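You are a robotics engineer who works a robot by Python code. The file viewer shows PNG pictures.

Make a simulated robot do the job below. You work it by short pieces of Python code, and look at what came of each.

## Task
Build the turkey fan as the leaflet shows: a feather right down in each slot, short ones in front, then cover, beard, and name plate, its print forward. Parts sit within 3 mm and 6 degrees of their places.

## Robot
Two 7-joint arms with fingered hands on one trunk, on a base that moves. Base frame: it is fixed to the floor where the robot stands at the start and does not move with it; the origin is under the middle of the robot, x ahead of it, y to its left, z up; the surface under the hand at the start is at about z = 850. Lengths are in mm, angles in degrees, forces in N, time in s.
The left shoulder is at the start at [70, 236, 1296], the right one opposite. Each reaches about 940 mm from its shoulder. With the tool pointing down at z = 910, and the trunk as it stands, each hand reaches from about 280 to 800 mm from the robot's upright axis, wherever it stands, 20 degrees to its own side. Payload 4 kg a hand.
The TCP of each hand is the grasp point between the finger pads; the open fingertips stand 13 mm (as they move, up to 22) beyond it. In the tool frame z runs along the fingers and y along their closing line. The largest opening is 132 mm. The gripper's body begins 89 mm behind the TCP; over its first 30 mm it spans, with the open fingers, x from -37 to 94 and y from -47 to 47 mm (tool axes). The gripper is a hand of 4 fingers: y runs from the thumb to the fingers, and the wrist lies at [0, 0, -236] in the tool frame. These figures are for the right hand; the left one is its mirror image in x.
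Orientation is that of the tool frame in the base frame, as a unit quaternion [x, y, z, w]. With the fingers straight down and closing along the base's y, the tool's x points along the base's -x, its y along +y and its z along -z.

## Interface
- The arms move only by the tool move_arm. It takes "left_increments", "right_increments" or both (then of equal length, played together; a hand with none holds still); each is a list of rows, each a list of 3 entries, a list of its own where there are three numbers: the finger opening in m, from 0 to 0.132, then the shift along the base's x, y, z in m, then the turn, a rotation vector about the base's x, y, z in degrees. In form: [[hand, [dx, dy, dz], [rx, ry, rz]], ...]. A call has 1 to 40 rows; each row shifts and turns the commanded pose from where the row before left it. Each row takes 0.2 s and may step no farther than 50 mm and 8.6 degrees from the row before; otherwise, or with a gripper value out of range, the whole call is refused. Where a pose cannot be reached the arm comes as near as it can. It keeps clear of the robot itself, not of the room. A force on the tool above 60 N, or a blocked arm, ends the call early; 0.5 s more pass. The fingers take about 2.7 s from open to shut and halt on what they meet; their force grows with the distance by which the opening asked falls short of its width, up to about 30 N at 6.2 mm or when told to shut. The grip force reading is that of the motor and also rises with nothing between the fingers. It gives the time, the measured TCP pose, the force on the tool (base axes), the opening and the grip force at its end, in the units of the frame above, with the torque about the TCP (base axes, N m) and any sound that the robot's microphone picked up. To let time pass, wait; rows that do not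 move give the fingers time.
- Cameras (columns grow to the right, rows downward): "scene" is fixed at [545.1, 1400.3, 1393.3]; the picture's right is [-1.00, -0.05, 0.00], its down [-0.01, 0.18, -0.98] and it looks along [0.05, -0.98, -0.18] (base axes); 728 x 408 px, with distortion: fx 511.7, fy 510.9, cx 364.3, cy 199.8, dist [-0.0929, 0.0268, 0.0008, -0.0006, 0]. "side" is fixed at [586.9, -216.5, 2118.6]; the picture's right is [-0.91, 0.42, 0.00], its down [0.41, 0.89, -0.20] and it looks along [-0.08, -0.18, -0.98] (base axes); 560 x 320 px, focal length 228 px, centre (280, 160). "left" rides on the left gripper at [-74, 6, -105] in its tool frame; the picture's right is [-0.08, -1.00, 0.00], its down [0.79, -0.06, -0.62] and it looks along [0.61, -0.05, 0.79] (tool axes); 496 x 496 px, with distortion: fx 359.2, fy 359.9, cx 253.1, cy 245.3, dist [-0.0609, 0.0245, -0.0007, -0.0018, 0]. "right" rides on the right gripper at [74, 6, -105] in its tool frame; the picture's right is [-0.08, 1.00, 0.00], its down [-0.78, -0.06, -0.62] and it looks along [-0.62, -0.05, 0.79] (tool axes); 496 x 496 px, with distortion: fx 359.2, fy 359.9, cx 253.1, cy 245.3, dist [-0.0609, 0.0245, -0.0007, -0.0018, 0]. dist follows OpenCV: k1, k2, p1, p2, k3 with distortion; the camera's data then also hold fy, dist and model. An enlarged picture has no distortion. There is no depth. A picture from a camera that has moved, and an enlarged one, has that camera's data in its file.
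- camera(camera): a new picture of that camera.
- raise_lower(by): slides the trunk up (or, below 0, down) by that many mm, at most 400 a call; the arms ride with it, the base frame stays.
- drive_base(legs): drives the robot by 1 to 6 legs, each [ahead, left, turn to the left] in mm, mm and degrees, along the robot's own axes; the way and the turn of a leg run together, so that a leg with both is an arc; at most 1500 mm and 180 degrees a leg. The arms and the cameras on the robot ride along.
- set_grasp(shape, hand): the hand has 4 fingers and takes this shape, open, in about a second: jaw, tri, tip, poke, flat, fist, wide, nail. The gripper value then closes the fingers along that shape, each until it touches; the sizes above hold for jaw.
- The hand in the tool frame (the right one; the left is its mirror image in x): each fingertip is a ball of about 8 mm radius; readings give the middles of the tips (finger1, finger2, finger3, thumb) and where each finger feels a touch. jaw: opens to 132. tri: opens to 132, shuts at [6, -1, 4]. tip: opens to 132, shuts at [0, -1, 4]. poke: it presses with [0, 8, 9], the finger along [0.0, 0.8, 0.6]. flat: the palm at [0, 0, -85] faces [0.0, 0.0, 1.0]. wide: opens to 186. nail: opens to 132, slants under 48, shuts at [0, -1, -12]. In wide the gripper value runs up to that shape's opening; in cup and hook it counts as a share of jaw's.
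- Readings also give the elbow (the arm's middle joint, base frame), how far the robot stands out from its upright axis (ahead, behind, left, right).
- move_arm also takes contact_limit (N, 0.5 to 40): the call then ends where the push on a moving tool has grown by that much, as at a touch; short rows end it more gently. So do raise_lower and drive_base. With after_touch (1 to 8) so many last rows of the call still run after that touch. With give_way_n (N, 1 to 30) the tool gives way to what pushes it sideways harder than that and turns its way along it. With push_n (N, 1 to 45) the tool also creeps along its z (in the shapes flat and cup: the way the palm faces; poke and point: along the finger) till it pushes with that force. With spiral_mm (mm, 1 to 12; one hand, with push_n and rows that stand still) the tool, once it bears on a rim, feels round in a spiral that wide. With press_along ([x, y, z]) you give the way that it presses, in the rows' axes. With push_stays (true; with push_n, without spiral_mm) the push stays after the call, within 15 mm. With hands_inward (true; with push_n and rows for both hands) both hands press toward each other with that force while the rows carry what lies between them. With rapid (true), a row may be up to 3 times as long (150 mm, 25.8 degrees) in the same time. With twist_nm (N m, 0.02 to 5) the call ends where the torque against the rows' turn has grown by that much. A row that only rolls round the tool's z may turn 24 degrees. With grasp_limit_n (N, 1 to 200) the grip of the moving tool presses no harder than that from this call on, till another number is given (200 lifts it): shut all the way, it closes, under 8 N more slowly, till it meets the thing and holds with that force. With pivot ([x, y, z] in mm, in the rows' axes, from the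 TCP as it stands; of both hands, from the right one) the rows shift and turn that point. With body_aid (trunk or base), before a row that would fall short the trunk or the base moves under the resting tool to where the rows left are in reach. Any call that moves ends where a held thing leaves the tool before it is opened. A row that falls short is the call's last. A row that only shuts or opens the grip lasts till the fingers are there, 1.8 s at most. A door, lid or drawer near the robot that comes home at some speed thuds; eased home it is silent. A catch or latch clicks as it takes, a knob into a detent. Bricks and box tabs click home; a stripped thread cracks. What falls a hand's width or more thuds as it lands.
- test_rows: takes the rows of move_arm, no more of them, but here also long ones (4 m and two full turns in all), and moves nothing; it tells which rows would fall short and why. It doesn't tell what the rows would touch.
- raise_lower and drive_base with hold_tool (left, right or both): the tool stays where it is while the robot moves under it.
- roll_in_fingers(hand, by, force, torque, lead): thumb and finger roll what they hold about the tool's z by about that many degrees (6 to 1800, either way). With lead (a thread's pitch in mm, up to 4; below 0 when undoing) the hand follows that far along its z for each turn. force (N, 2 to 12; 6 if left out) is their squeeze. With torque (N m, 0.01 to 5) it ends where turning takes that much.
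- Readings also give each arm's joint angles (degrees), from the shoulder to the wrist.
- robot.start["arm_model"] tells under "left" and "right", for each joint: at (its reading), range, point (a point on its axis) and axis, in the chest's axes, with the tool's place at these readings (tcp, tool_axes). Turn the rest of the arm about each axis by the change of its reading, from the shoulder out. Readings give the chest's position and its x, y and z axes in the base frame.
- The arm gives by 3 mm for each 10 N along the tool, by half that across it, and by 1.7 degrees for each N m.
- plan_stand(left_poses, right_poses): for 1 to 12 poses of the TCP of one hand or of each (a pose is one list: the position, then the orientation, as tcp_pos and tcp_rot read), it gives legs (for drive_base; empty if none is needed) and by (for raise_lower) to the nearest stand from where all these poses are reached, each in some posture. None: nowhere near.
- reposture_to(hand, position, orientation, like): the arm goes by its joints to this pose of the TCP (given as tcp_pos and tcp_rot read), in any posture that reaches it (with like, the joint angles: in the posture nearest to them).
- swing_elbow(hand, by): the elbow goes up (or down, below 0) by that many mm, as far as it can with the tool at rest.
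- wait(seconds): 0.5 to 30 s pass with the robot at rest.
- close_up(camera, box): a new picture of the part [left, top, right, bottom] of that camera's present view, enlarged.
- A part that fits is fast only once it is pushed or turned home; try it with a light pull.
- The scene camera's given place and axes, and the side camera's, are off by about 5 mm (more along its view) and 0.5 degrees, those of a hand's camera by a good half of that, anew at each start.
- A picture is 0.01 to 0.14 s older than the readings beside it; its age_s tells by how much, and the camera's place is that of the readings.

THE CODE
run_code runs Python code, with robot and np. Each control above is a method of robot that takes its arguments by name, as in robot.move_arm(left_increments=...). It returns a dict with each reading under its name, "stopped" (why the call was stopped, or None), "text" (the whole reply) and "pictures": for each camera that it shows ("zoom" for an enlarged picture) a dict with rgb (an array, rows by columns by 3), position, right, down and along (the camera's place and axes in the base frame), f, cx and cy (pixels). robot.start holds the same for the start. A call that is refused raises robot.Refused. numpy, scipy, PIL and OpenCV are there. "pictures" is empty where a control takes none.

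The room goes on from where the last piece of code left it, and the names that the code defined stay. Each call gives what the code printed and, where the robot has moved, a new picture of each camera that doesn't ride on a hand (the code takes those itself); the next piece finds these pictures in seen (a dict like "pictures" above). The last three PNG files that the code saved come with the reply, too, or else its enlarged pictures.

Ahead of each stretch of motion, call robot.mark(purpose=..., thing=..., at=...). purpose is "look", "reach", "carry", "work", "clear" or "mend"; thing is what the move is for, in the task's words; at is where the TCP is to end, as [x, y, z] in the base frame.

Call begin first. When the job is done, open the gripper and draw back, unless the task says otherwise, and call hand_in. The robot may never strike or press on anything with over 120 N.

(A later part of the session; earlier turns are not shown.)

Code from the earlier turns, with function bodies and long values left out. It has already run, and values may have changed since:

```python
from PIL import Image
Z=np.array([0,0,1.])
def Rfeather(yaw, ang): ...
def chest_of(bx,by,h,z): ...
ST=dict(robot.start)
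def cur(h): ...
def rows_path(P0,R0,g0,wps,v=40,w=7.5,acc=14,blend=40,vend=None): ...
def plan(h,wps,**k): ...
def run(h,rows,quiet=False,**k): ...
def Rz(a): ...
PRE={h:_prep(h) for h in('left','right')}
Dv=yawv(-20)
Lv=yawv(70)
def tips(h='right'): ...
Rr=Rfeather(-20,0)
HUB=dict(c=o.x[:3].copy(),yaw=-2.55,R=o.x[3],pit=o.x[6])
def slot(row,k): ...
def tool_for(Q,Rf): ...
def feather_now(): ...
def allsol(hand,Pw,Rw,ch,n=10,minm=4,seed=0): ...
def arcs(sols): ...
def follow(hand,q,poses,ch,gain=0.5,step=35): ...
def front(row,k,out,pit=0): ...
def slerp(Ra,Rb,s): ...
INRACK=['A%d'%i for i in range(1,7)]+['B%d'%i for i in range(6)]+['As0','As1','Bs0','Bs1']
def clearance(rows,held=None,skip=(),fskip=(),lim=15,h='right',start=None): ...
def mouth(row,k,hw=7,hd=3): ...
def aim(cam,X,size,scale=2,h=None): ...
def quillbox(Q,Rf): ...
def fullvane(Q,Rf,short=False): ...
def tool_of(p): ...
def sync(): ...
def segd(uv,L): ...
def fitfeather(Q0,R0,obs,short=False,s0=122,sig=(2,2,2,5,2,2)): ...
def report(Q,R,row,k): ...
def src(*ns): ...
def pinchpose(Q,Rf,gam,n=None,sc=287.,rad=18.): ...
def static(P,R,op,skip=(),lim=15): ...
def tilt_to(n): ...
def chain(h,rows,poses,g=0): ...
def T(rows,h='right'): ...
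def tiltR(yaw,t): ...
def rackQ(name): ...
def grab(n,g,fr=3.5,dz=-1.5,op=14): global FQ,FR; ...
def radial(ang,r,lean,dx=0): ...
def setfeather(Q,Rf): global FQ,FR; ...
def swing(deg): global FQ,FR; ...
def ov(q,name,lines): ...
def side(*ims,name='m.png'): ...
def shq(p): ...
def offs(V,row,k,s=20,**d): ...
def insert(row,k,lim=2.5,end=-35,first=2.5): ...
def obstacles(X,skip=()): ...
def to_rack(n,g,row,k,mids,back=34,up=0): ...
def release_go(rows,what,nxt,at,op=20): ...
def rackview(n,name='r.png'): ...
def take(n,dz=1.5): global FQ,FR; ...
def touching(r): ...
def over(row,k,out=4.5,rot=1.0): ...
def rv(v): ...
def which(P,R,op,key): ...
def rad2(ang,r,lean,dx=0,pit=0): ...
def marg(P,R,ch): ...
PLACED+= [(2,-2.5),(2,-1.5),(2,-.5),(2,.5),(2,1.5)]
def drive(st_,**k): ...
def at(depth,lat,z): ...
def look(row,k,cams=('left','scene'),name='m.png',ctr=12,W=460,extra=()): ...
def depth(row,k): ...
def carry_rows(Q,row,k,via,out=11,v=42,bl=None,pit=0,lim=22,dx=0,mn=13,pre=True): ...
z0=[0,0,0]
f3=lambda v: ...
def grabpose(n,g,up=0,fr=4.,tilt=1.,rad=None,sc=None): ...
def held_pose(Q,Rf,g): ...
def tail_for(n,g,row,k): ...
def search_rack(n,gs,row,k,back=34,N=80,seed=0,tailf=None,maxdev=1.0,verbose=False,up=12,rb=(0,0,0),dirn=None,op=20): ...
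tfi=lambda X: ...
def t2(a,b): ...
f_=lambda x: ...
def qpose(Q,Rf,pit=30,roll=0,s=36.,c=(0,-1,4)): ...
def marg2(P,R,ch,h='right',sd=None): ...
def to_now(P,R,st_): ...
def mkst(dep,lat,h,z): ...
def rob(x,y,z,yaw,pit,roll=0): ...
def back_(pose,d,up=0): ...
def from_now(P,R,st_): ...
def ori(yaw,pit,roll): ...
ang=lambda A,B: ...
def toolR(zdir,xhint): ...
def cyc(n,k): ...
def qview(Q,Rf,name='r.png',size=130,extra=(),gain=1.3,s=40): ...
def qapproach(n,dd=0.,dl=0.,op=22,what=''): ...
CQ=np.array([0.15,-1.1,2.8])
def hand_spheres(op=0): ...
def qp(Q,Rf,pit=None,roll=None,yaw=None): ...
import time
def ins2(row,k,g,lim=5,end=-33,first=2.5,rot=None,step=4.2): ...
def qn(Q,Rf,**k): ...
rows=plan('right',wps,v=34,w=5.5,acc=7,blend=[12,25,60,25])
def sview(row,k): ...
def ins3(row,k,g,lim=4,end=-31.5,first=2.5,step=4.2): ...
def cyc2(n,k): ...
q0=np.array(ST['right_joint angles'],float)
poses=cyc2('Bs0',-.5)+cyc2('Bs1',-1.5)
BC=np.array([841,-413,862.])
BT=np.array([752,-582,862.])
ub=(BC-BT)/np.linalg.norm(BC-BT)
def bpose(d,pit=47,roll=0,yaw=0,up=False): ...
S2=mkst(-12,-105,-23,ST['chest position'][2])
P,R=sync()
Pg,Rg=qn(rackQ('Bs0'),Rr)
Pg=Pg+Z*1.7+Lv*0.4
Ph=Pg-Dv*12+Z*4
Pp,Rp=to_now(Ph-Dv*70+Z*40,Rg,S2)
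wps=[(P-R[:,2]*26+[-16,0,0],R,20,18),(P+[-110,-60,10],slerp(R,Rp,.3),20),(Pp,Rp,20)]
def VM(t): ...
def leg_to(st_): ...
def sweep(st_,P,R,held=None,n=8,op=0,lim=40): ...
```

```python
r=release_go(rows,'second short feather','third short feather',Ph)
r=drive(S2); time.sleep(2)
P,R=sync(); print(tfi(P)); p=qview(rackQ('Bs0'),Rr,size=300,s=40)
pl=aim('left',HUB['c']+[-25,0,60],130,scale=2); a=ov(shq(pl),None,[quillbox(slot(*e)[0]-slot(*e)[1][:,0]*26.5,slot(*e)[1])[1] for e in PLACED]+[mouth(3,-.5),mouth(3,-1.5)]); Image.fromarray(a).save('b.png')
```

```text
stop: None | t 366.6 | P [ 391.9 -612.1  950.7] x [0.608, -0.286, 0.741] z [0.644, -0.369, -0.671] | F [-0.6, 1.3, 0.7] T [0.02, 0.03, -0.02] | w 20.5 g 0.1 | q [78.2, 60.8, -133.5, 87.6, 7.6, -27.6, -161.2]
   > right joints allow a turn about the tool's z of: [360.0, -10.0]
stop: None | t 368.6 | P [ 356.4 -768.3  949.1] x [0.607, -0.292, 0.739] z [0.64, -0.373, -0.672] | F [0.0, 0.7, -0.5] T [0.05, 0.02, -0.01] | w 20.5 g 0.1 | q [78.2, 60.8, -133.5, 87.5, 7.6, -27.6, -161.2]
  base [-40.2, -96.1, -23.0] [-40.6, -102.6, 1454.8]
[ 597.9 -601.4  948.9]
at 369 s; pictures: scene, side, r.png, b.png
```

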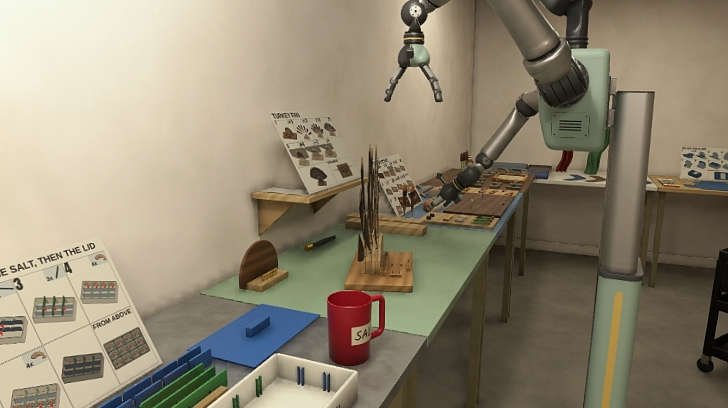

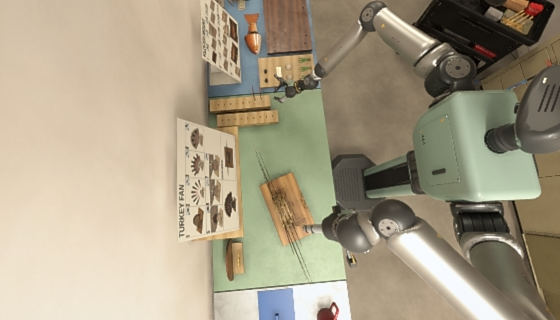

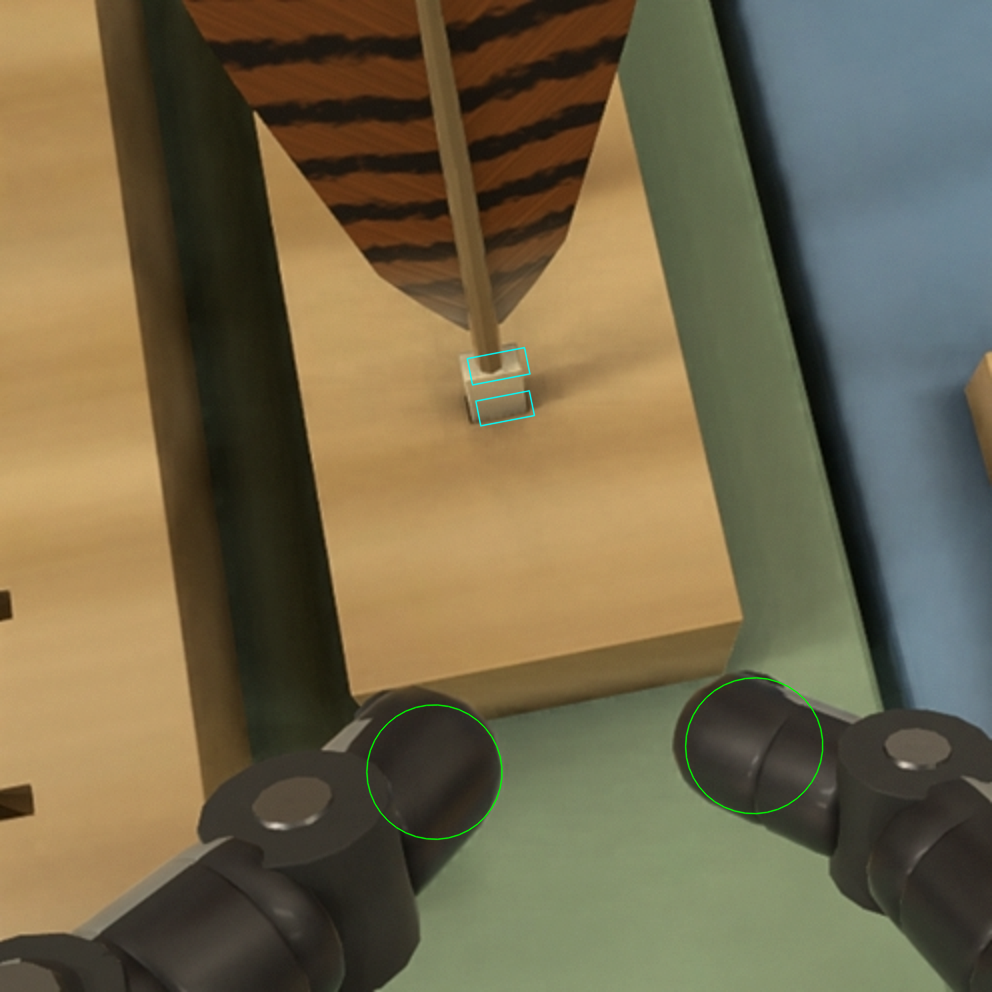

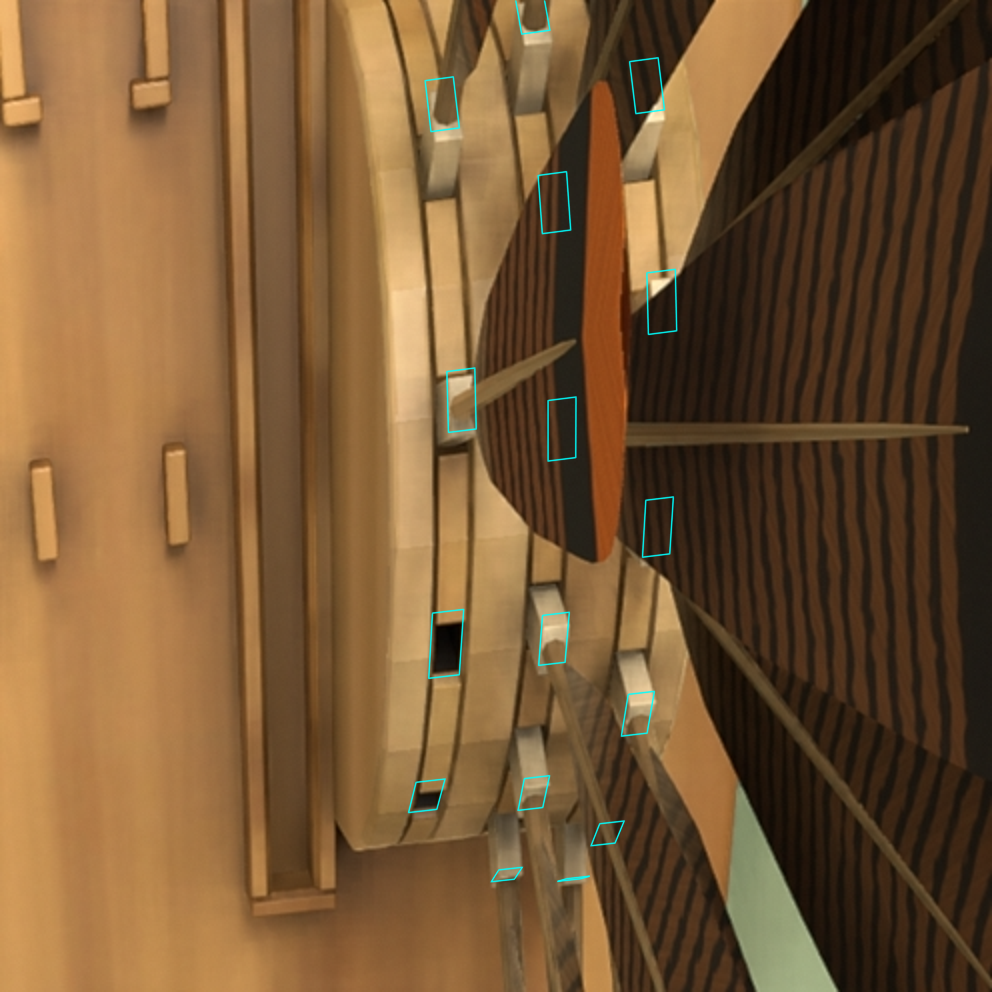

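```python
SN=46.
P,R=sync(); Pg,Rg=qn(rackQ('Bs0'),Rr); Pg=Pg+Z*1.2+Lv*0.4-Dv*0.3
rows=plan('right',[(Pg-Dv*14+Z*5,Rg,17,22),(Pg,Rg,16,7)],v=22,w=4,acc=6,blend=10); print(T(rows)); print(clearance(rows))
robot.mark(purpose='reach',thing='third short feather',at=[float(x) for x in Pg])
r=run('right',rows); time.sleep(1.5)
p=qview(rackQ('Bs0'),Rr,size=160,s=40); print(tfi(sync()[0])-tfi(Pg))
```

```text
8 rows: every row is in reach
{('hand', 'Bs0'): (2.8, 8), ('hand', 'rackB'): (10.4, 8)}
stop: None | t 371.2 | P [ 432.9 -793.8  908.6] x [0.601, -0.293, 0.743] z [0.645, -0.371, -0.668] | F [0.7, -0.3, 0.3] T [0.02, -0.02, -0.03] | w 17.6 g 0.1 | q [69.8, 45.7, -128.7, 62.7, 5.3, -18.1, -153.0]
   > right joints allow a turn about the tool's z of: [360.0, -30.0]
[0.5 2.8 0.8]
at 371 s; pictures: scene, side, r.png
```

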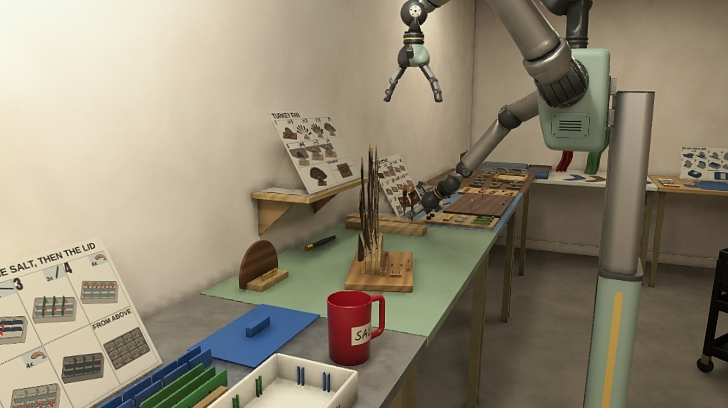

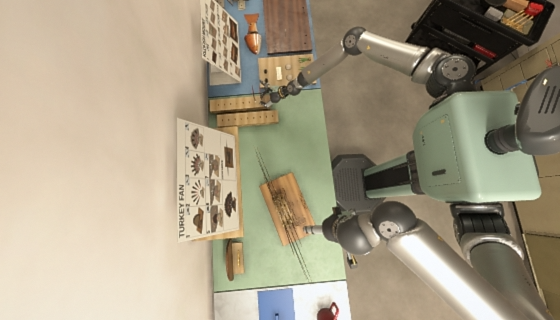

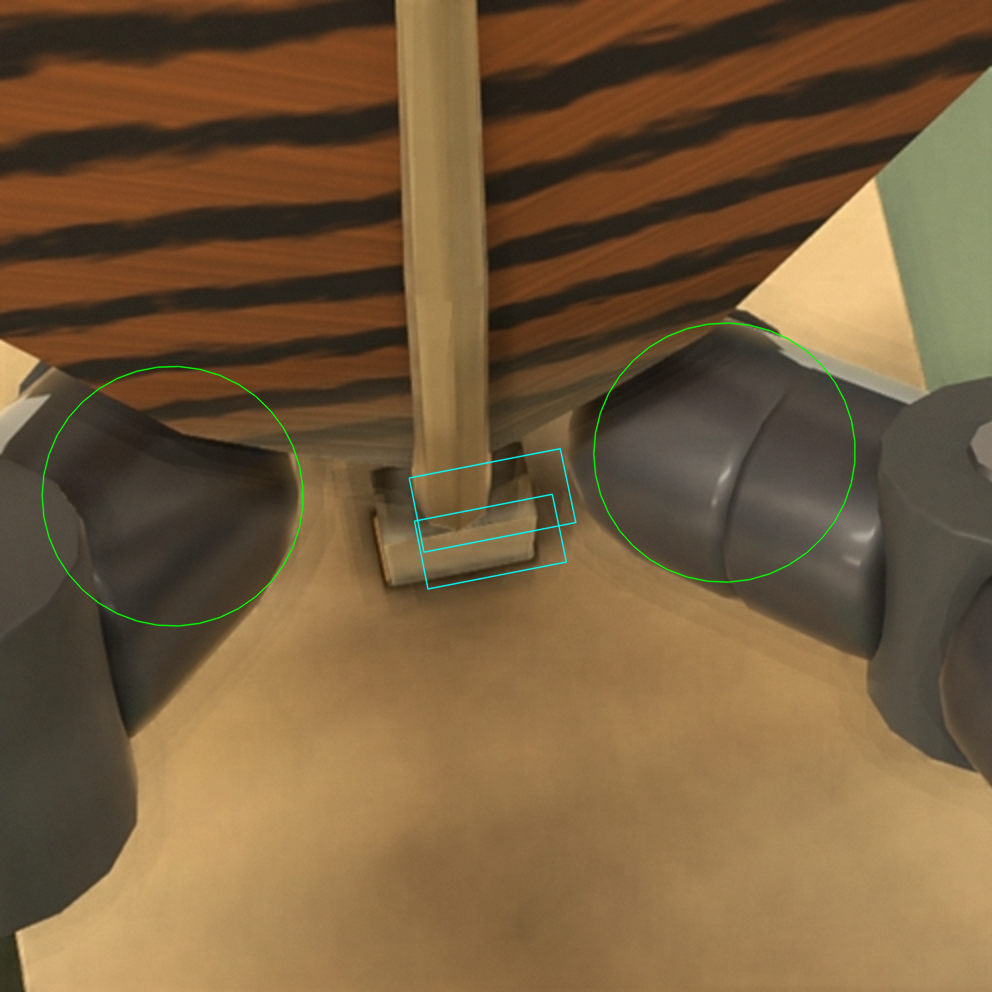

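```python
GN=4.0
P,R=sync(); INRACK.remove('Bs0')
robot.mark(purpose='reach',thing='third short feather',at=[float(x) for x in P])
r=run('right',[[0.012,f3(-Dv*0.5-Lv*1.0-Z*0.8),z0],[GN/1000,z0,z0],[GN/1000,z0,z0]],grasp_limit_n=16)
P,R=sync(); FR=R.T@Rr; FQ=CQ-FR[:,0]*SN
wps=[(P+Z*34,R,GN,9),(P+Z*54-Dv*30+Lv*25,R,GN,20),(*tool_for(np.array([440,-450,955.]),Rfeather(-10,-8)),GN)]
Pf,Rf_=tool_for(*front(3,-.5,8)); wps+=[(Pf+[-35,0,3],Rf_,GN,25),(Pf,Rf_,GN,12)]
rows=plan('right',wps,v=34,w=5.5,acc=7,blend=[12,25,60,25]); print(T(rows)); print(clearance(rows,held=(FQ,FR,True)))
p=qview(rackQ('Bs0'),Rr,size=160,s=40); print(tips())
```

```text
stop: None | t 373.1 | P [ 431.7 -795.3  907.3] x [0.601, -0.293, 0.743] z [0.645, -0.371, -0.668] | F [0.4, 0.3, -0.1] T [-0.03, 0.0, -0.02] | w 5.3 g 6.4 | q [69.7, 45.8, -128.8, 62.6, 5.5, -18.0, -153.1]
   > left_mean force: [0.04, 0.29, 0.3]
   > right_mean force: [0.37, -0.24, 0.29]
   > right_touch: [-, [0.4, 2.3, 3.9], -, [0.5, -4.2, 3.5]]
   > right joints allow a turn about the tool's z of: [360.0, -30.0]
29 rows: every row is in reach
{('hand', 'rackB'): (12.8, 1), ('feather', 'table'): (10.8, 1), ('feather', 'rackB'): (-15.5, 2), ('feather', 'hub'): (7.0, 29), ('hand', (2, -1.5)): (10.5, 29), ('hand', (2, -0.5)): (4.8, 29), ('hand', (2, -2.5)): (13.0, 29)}
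[[ 22.8  87.9  -1. ]
 [  0.1   7.7   3.1]
 [-22.6  86.6   0.4]
 [ -0.3  -9.4   3.8]]
at 373 s; pictures: scene, side, r.png
```

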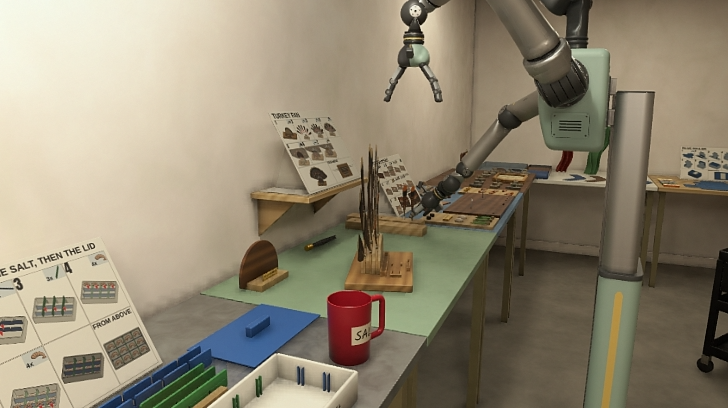

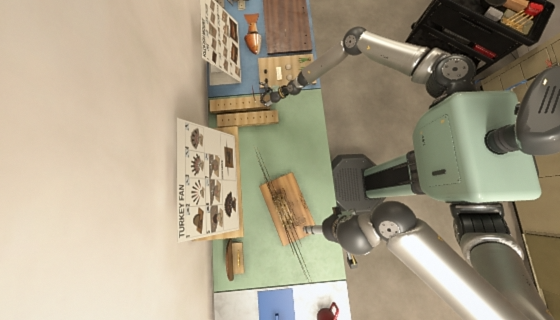

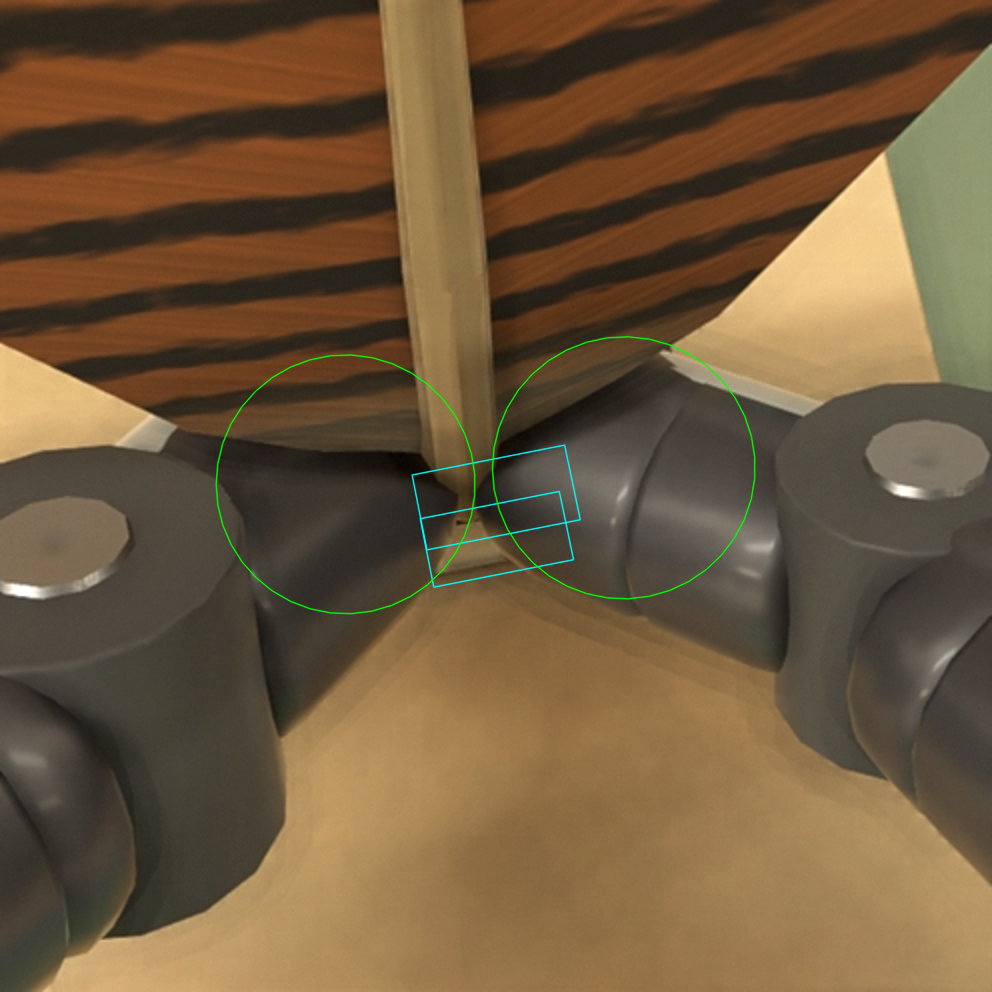

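```python
robot.mark(purpose='carry',thing='third short feather to its front slot',at=[float(x) for x in Pf])
r=run('right',rows); time.sleep(2); q=sview(3,-.5); print(tips())
```

```text
stop: None | t 379.8 | P [ 568.3 -219.3 1030.4] x [0.656, -0.287, 0.698] z [0.732, 0.016, -0.681] | F [-0.1, 0.0, 0.0] T [0.05, 0.0, 0.0] | w 2.1 g 0.6 | q [70.1, 10.0, -102.4, 88.6, -29.3, -51.6, -136.2]
   > right_touch: [-, [1.1, 3.0, 4.6], -, [0.7, -3.5, 4.5]]
   > right joints allow a turn about the tool's z of: [200.0, -90.0]
  quill in slot frame: out 9.8 right 0.0 back -1.1 | roll -0.1, about y -0.27, about z -0.05
model quill front edges [[403.0, 615.0], [619.0, 573.0], [367.0, 452.0], [642.0, 398.0]]
model mouth front edge [[405.0, 621.0], [609.0, 580.0]] px/mm 20.74435664676234
[[ 23.7  97.1  -8. ]
 [  0.2   9.    5.1]
 [-22.7  96.2  -7.1]
 [  0.  -11.1   4. ]]
at 380 s; pictures: scene, side, a.png, m.png
```

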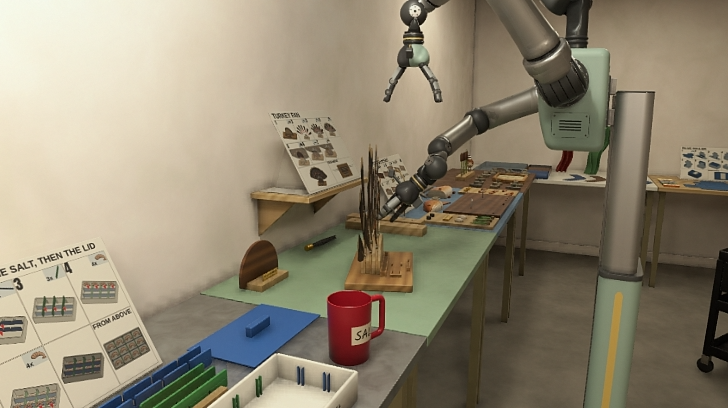

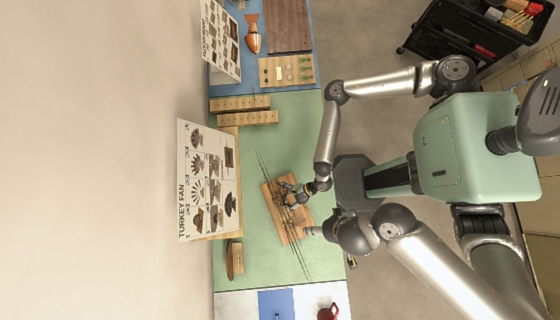

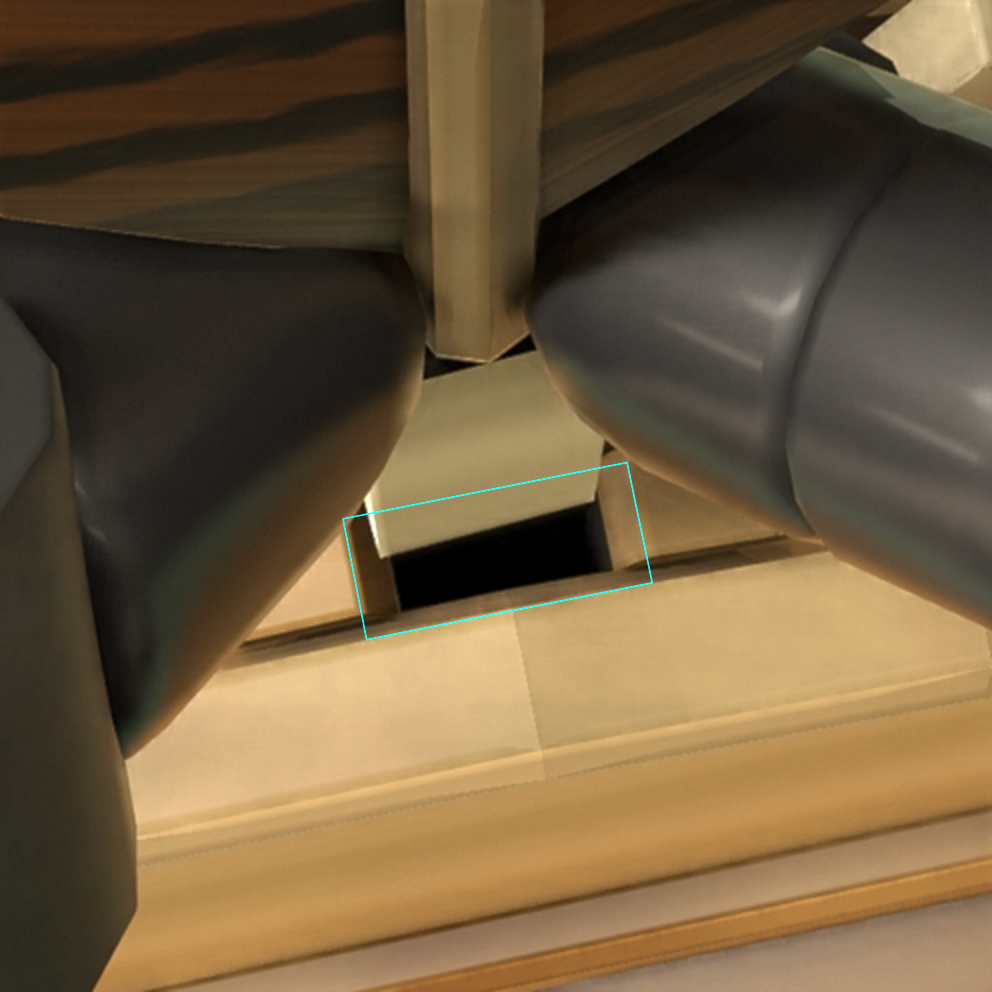

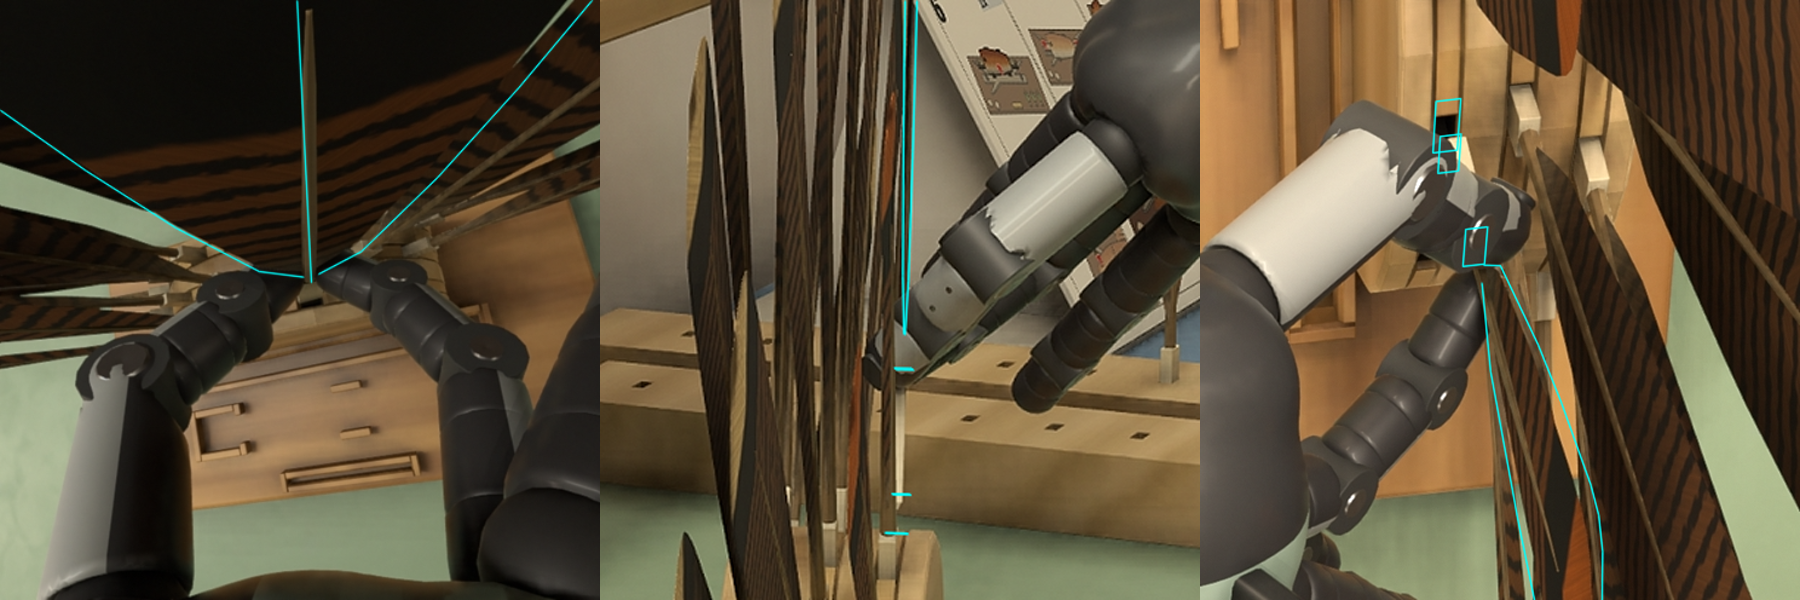

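```python
M_,R_=slot(3,-.5); Q,Rf=feather_now(); setfeather(M_+R_@[8.5,-0.8,1.4],R_@rv(np.array([3.0,0.6,1.0])))
r=ins3(3,-.5,GN)
time.sleep(2); q=sview(3,-.5)
```

```text
stop: stopped in row 11 (right hand): the force on the tool changed by as much as was asked; the commanded pose now lies on the row's line, as far along as the tool got | t 382.7 | P [ 568.  -208.9  995.6] x [0.653, -0.305, 0.693] z [0.72, -0.032, -0.693] | F [-0.6, -0.8, 2.6] T [-0.01, 0.01, 0.0] | w 2.1 g 0.2 | q [67.5, 5.8, -104.4, 82.6, -28.1, -53.1, -135.2]
   > right_touch: [-, [-3.2, 4.7, 8.0], -, [-3.3, -5.7, 7.4]]
   > right joints allow a turn about the tool's z of: [190.0, -90.0]
   > stopped in row 11 (right hand): the force on the tool changed by as much as was asked; the commanded pose now lies on the row's line, as far along as the tool got
  quill in slot frame: out -27.2 right 1.3 back 1.4 | roll 0.1, about y 0.43, about z -0.22
  quill in slot frame: out -27.2 right 1.3 back 1.4 | roll 0.1, about y 0.43, about z -0.22
model quill front edges [[424.0, 728.0], [635.0, 675.0], [405.0, 567.0], [674.0, 501.0]]
model mouth front edge [[390.0, 665.0], [637.0, 604.0]] px/mm 25.42338075386896
at 383 s; pictures: scene, side, a.png, m.png
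```

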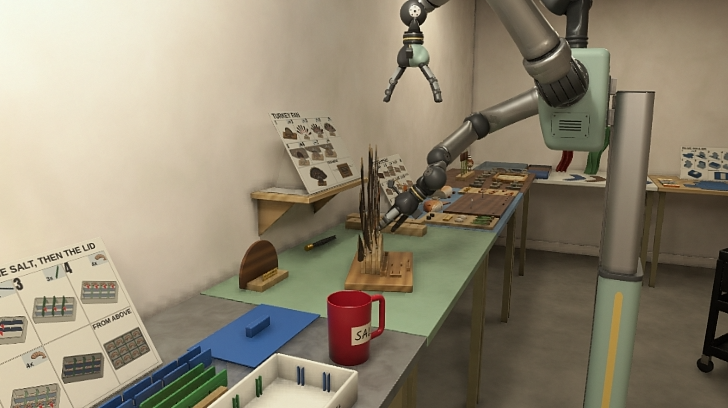

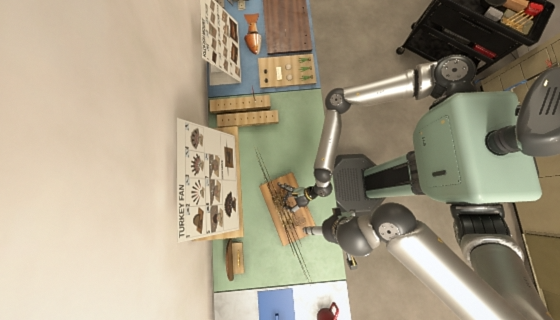

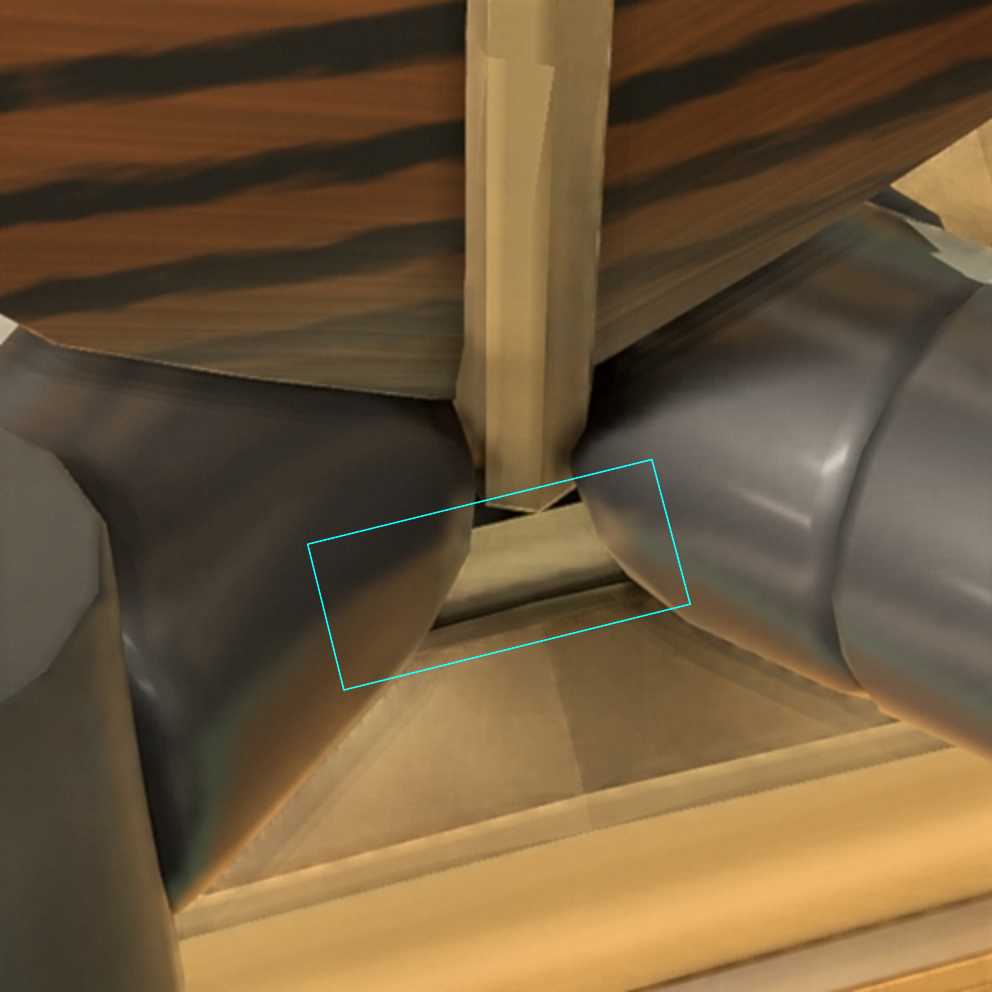

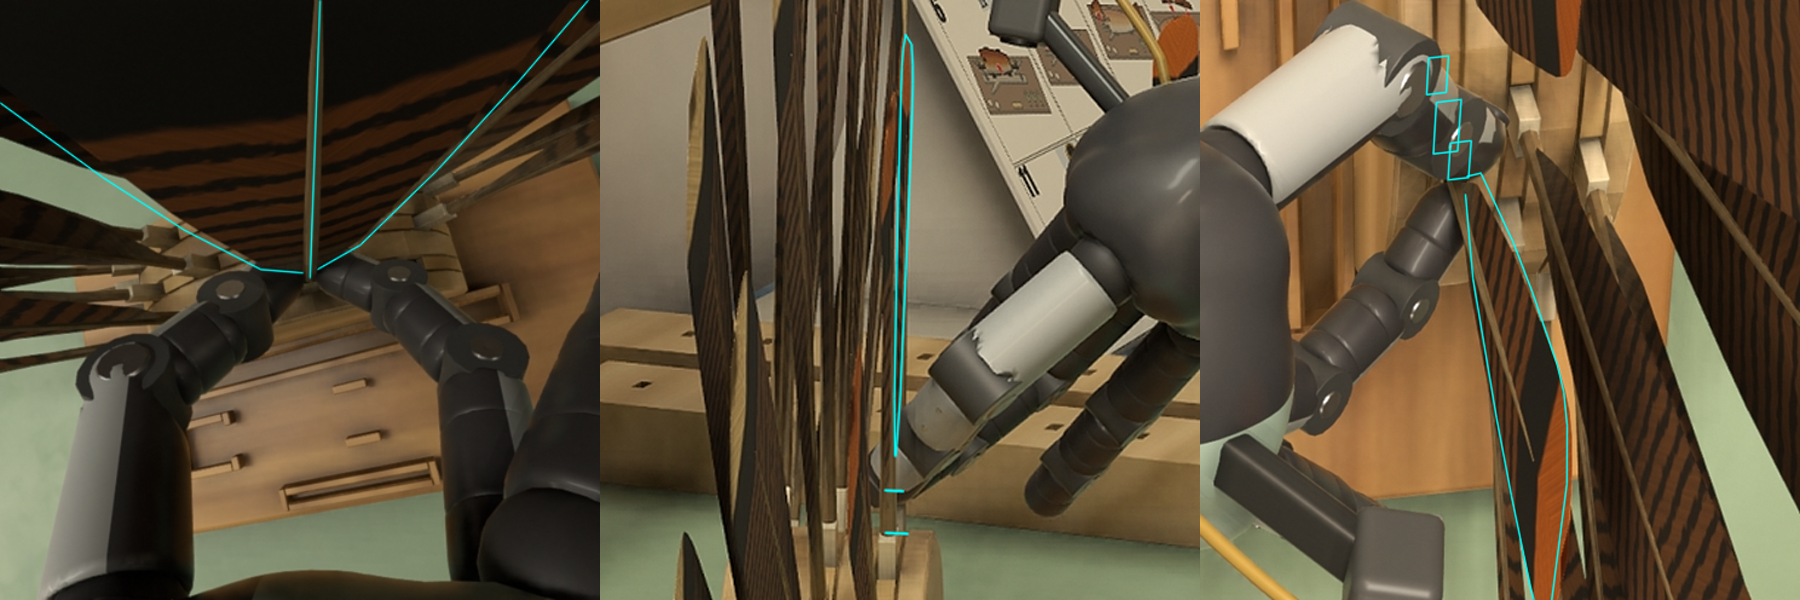

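```python
PLACED.append((3,-.5))
def seated(row,k,d=26.5): M_,R_=slot(row,k); return M_-R_[:,0]*d,R_
X=seated(3,-.5)[0]+seated(3,-.5)[1][:,0]*150
q=shq(aim('scene',X,60,scale=2)); Image.fromarray(np.vstack([q['rgb'][100:700,400:1100],ov(q,None,[fullvane(*seated(3,k),True) for k in(1.5,.5,-.5)])[100:700,400:1100]])).save('a.png')
q=shq(aim('left',X,110,scale=2)); ov(q,'b.png',[fullvane(*seated(3,k),True) for k in(1.5,.5,-.5)]+[np.array([seated(3,k)[0]+seated(3,k)[1]@[s,0,-2] for s in(130,140)]) for k in(.5,-.5)])
```

```text
at 383 s; pictures: a.png, b.png
```

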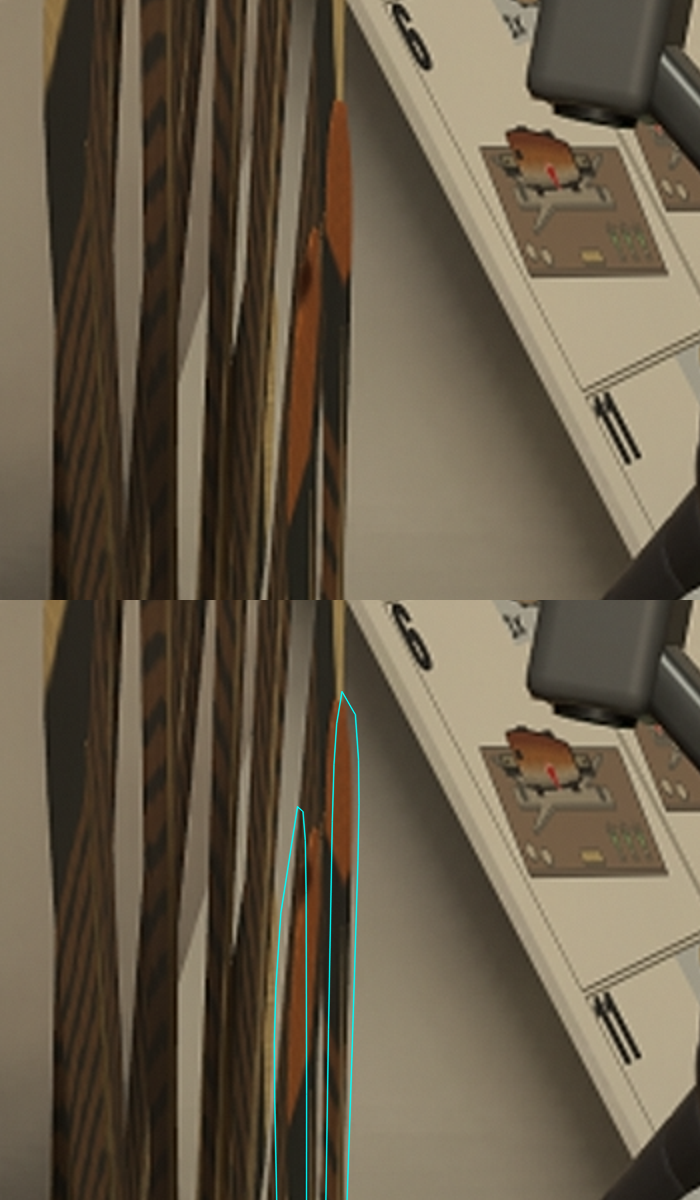

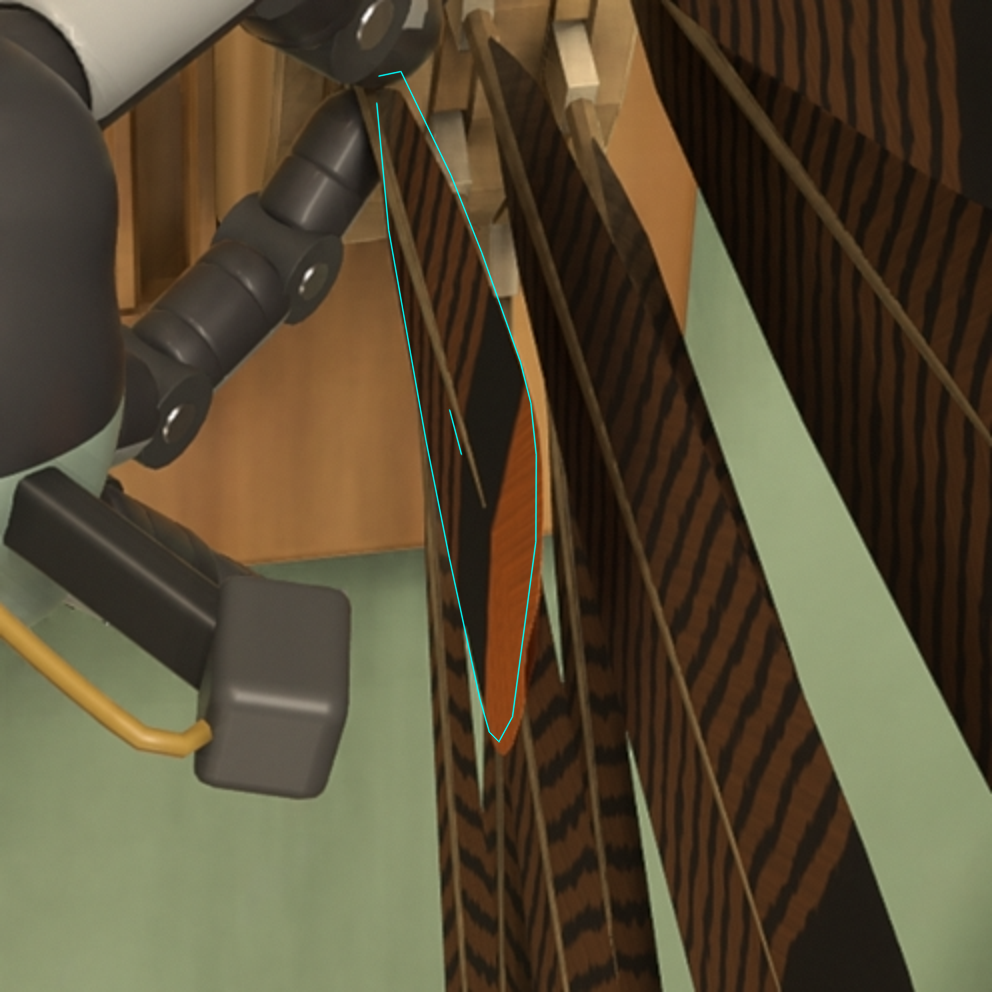

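```python
P,R=sync(); Pg,Rg=qn(rackQ('Bs1'),Rr); Pg=Pg+Z*1.0+Lv*0.6-Dv*0.5; Ph=Pg-Dv*14+Z*5
wps=[(P-R[:,2]*26+[-14,0,0],R,20,18),(*tool_for(np.array([420,-470,930.]),Rfeather(-12,-6)),20),(Ph-Dv*45+Z*20+Lv*8,Rg,19,25),(Ph,Rg,18,14)]
rows=rows_path(P,R,20,wps,v=38,w=6.5,acc=9,blend=[15,60,25]); print(T(rows)); print(clearance(rows,start=(P,R,20)))
robot.mark(purpose='clear',thing='third short feather',at=[float(x) for x in wps[0][0]])
run('right',[[0.020,z0,z0]],quiet=True); sync()
pr=aim('right',M_+R_[:,0]*10,70,scale=2); a=ov(shq(pr),None,[]); Image.fromarray(np.clip(a*1.25,0,255).astype(np.uint8)).save('a.png'); print(pr['f'])
```

```text
27 rows: every row is in reach
{('hand', 'hub'): (11.0, 1), ('hand', (2, -0.5)): (8.3, 1), ('hand', (3, 0.5)): (11.8, 1), ('hand', (3, -0.5)): (2.8, 1), ('hand', 'Bs1'): (6.4, 27)}
5080.0
at 384 s; pictures: scene, side, a.png
```

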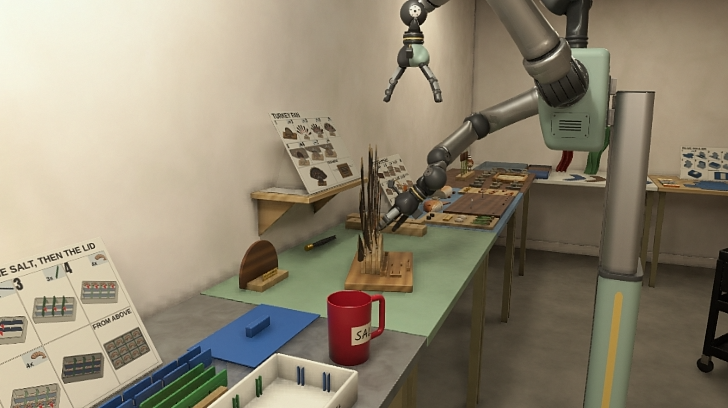

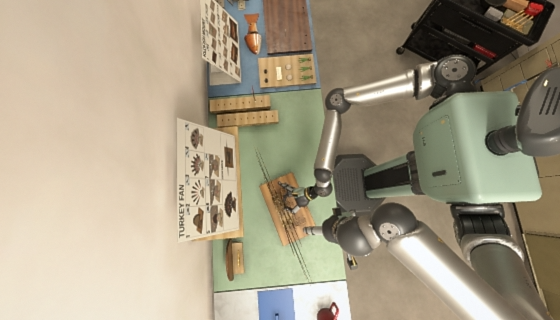

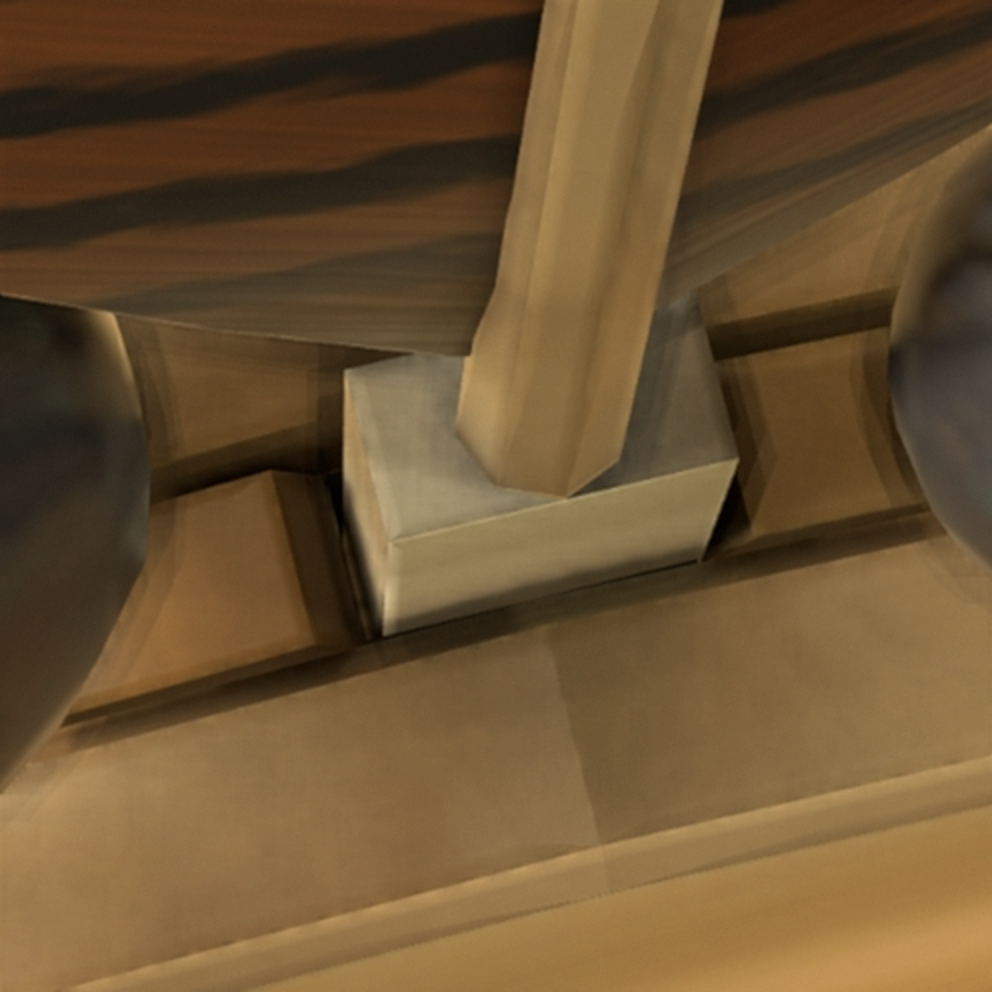

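```python
robot.mark(purpose='reach',thing='last short feather',at=[float(x) for x in Ph])
r=run('right',rows); time.sleep(2)
p=qview(rackQ('Bs1'),Rr,size=200,s=40)
P,R=sync(); print(tfi(P)-tfi(Pg))
```

```text
stop: None | t 390.9 | P [ 451.6 -800.8  911.7] x [0.605, -0.299, 0.738] z [0.643, -0.363, -0.675] | F [0.2, -0.2, -0.1] T [0.03, 0.01, -0.01] | w 16.7 g 0.0 | q [70.5, 43.3, -128.8, 58.6, 3.2, -15.3, -151.1]
   > right joints allow a turn about the tool's z of: [360.0, -30.0]
[-16.8   2.3   5.6]
at 391 s; pictures: scene, side, r.png
```

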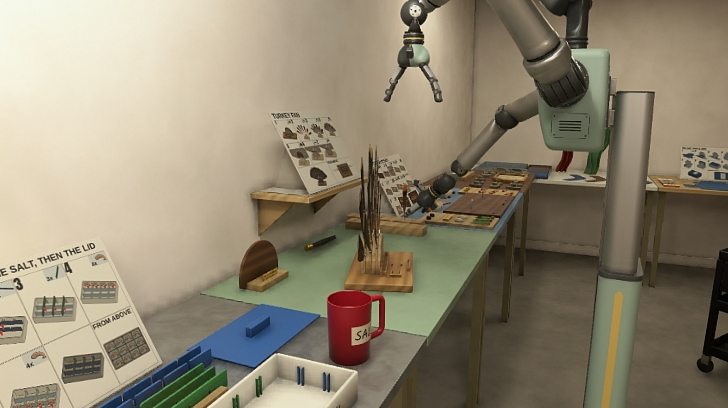

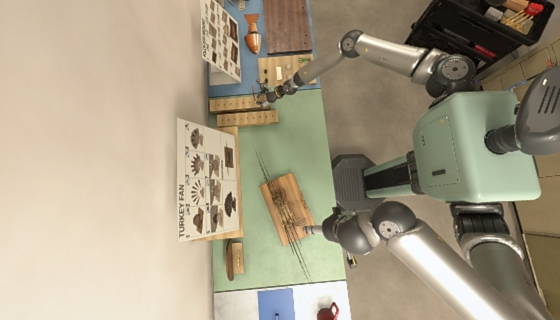

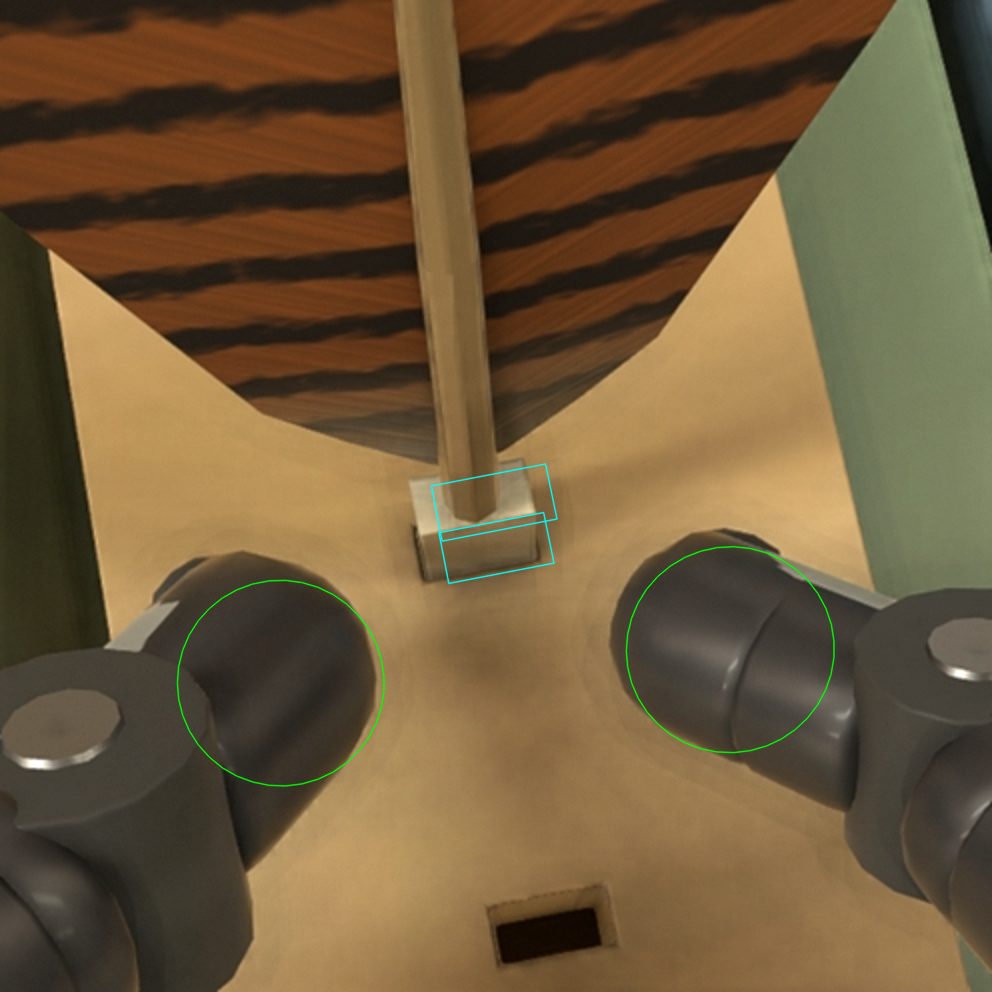

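```python
P,R=sync(); Pg2=Pg+Lv*0.3+Dv*0.3
robot.mark(purpose='reach',thing='last short feather',at=[float(x) for x in Pg2])
rows=plan('right',[(Pg2,Rg,15,7)],v=7,w=2,acc=5); r=run('right',rows); time.sleep(1.5)
p=qview(rackQ('Bs1'),Rr,size=160,s=40); print(tfi(sync()[0])-tfi(Pg2))
```

```text
stop: None | t 392.0 | P [ 467.4 -809.5  907.4] x [0.607, -0.29, 0.74] z [0.643, -0.368, -0.671] | F [-0.9, 0.6, -0.4] T [-0.01, 0.0, 0.01] | w 14.6 g 0.0 | q [68.5, 39.7, -128.0, 51.5, 2.7, -12.3, -150.0]
   > right joints allow a turn about the tool's z of: [360.0, -30.0]
[ 0.8  0.3 -2.3]
at 392 s; pictures: scene, side, r.png
```

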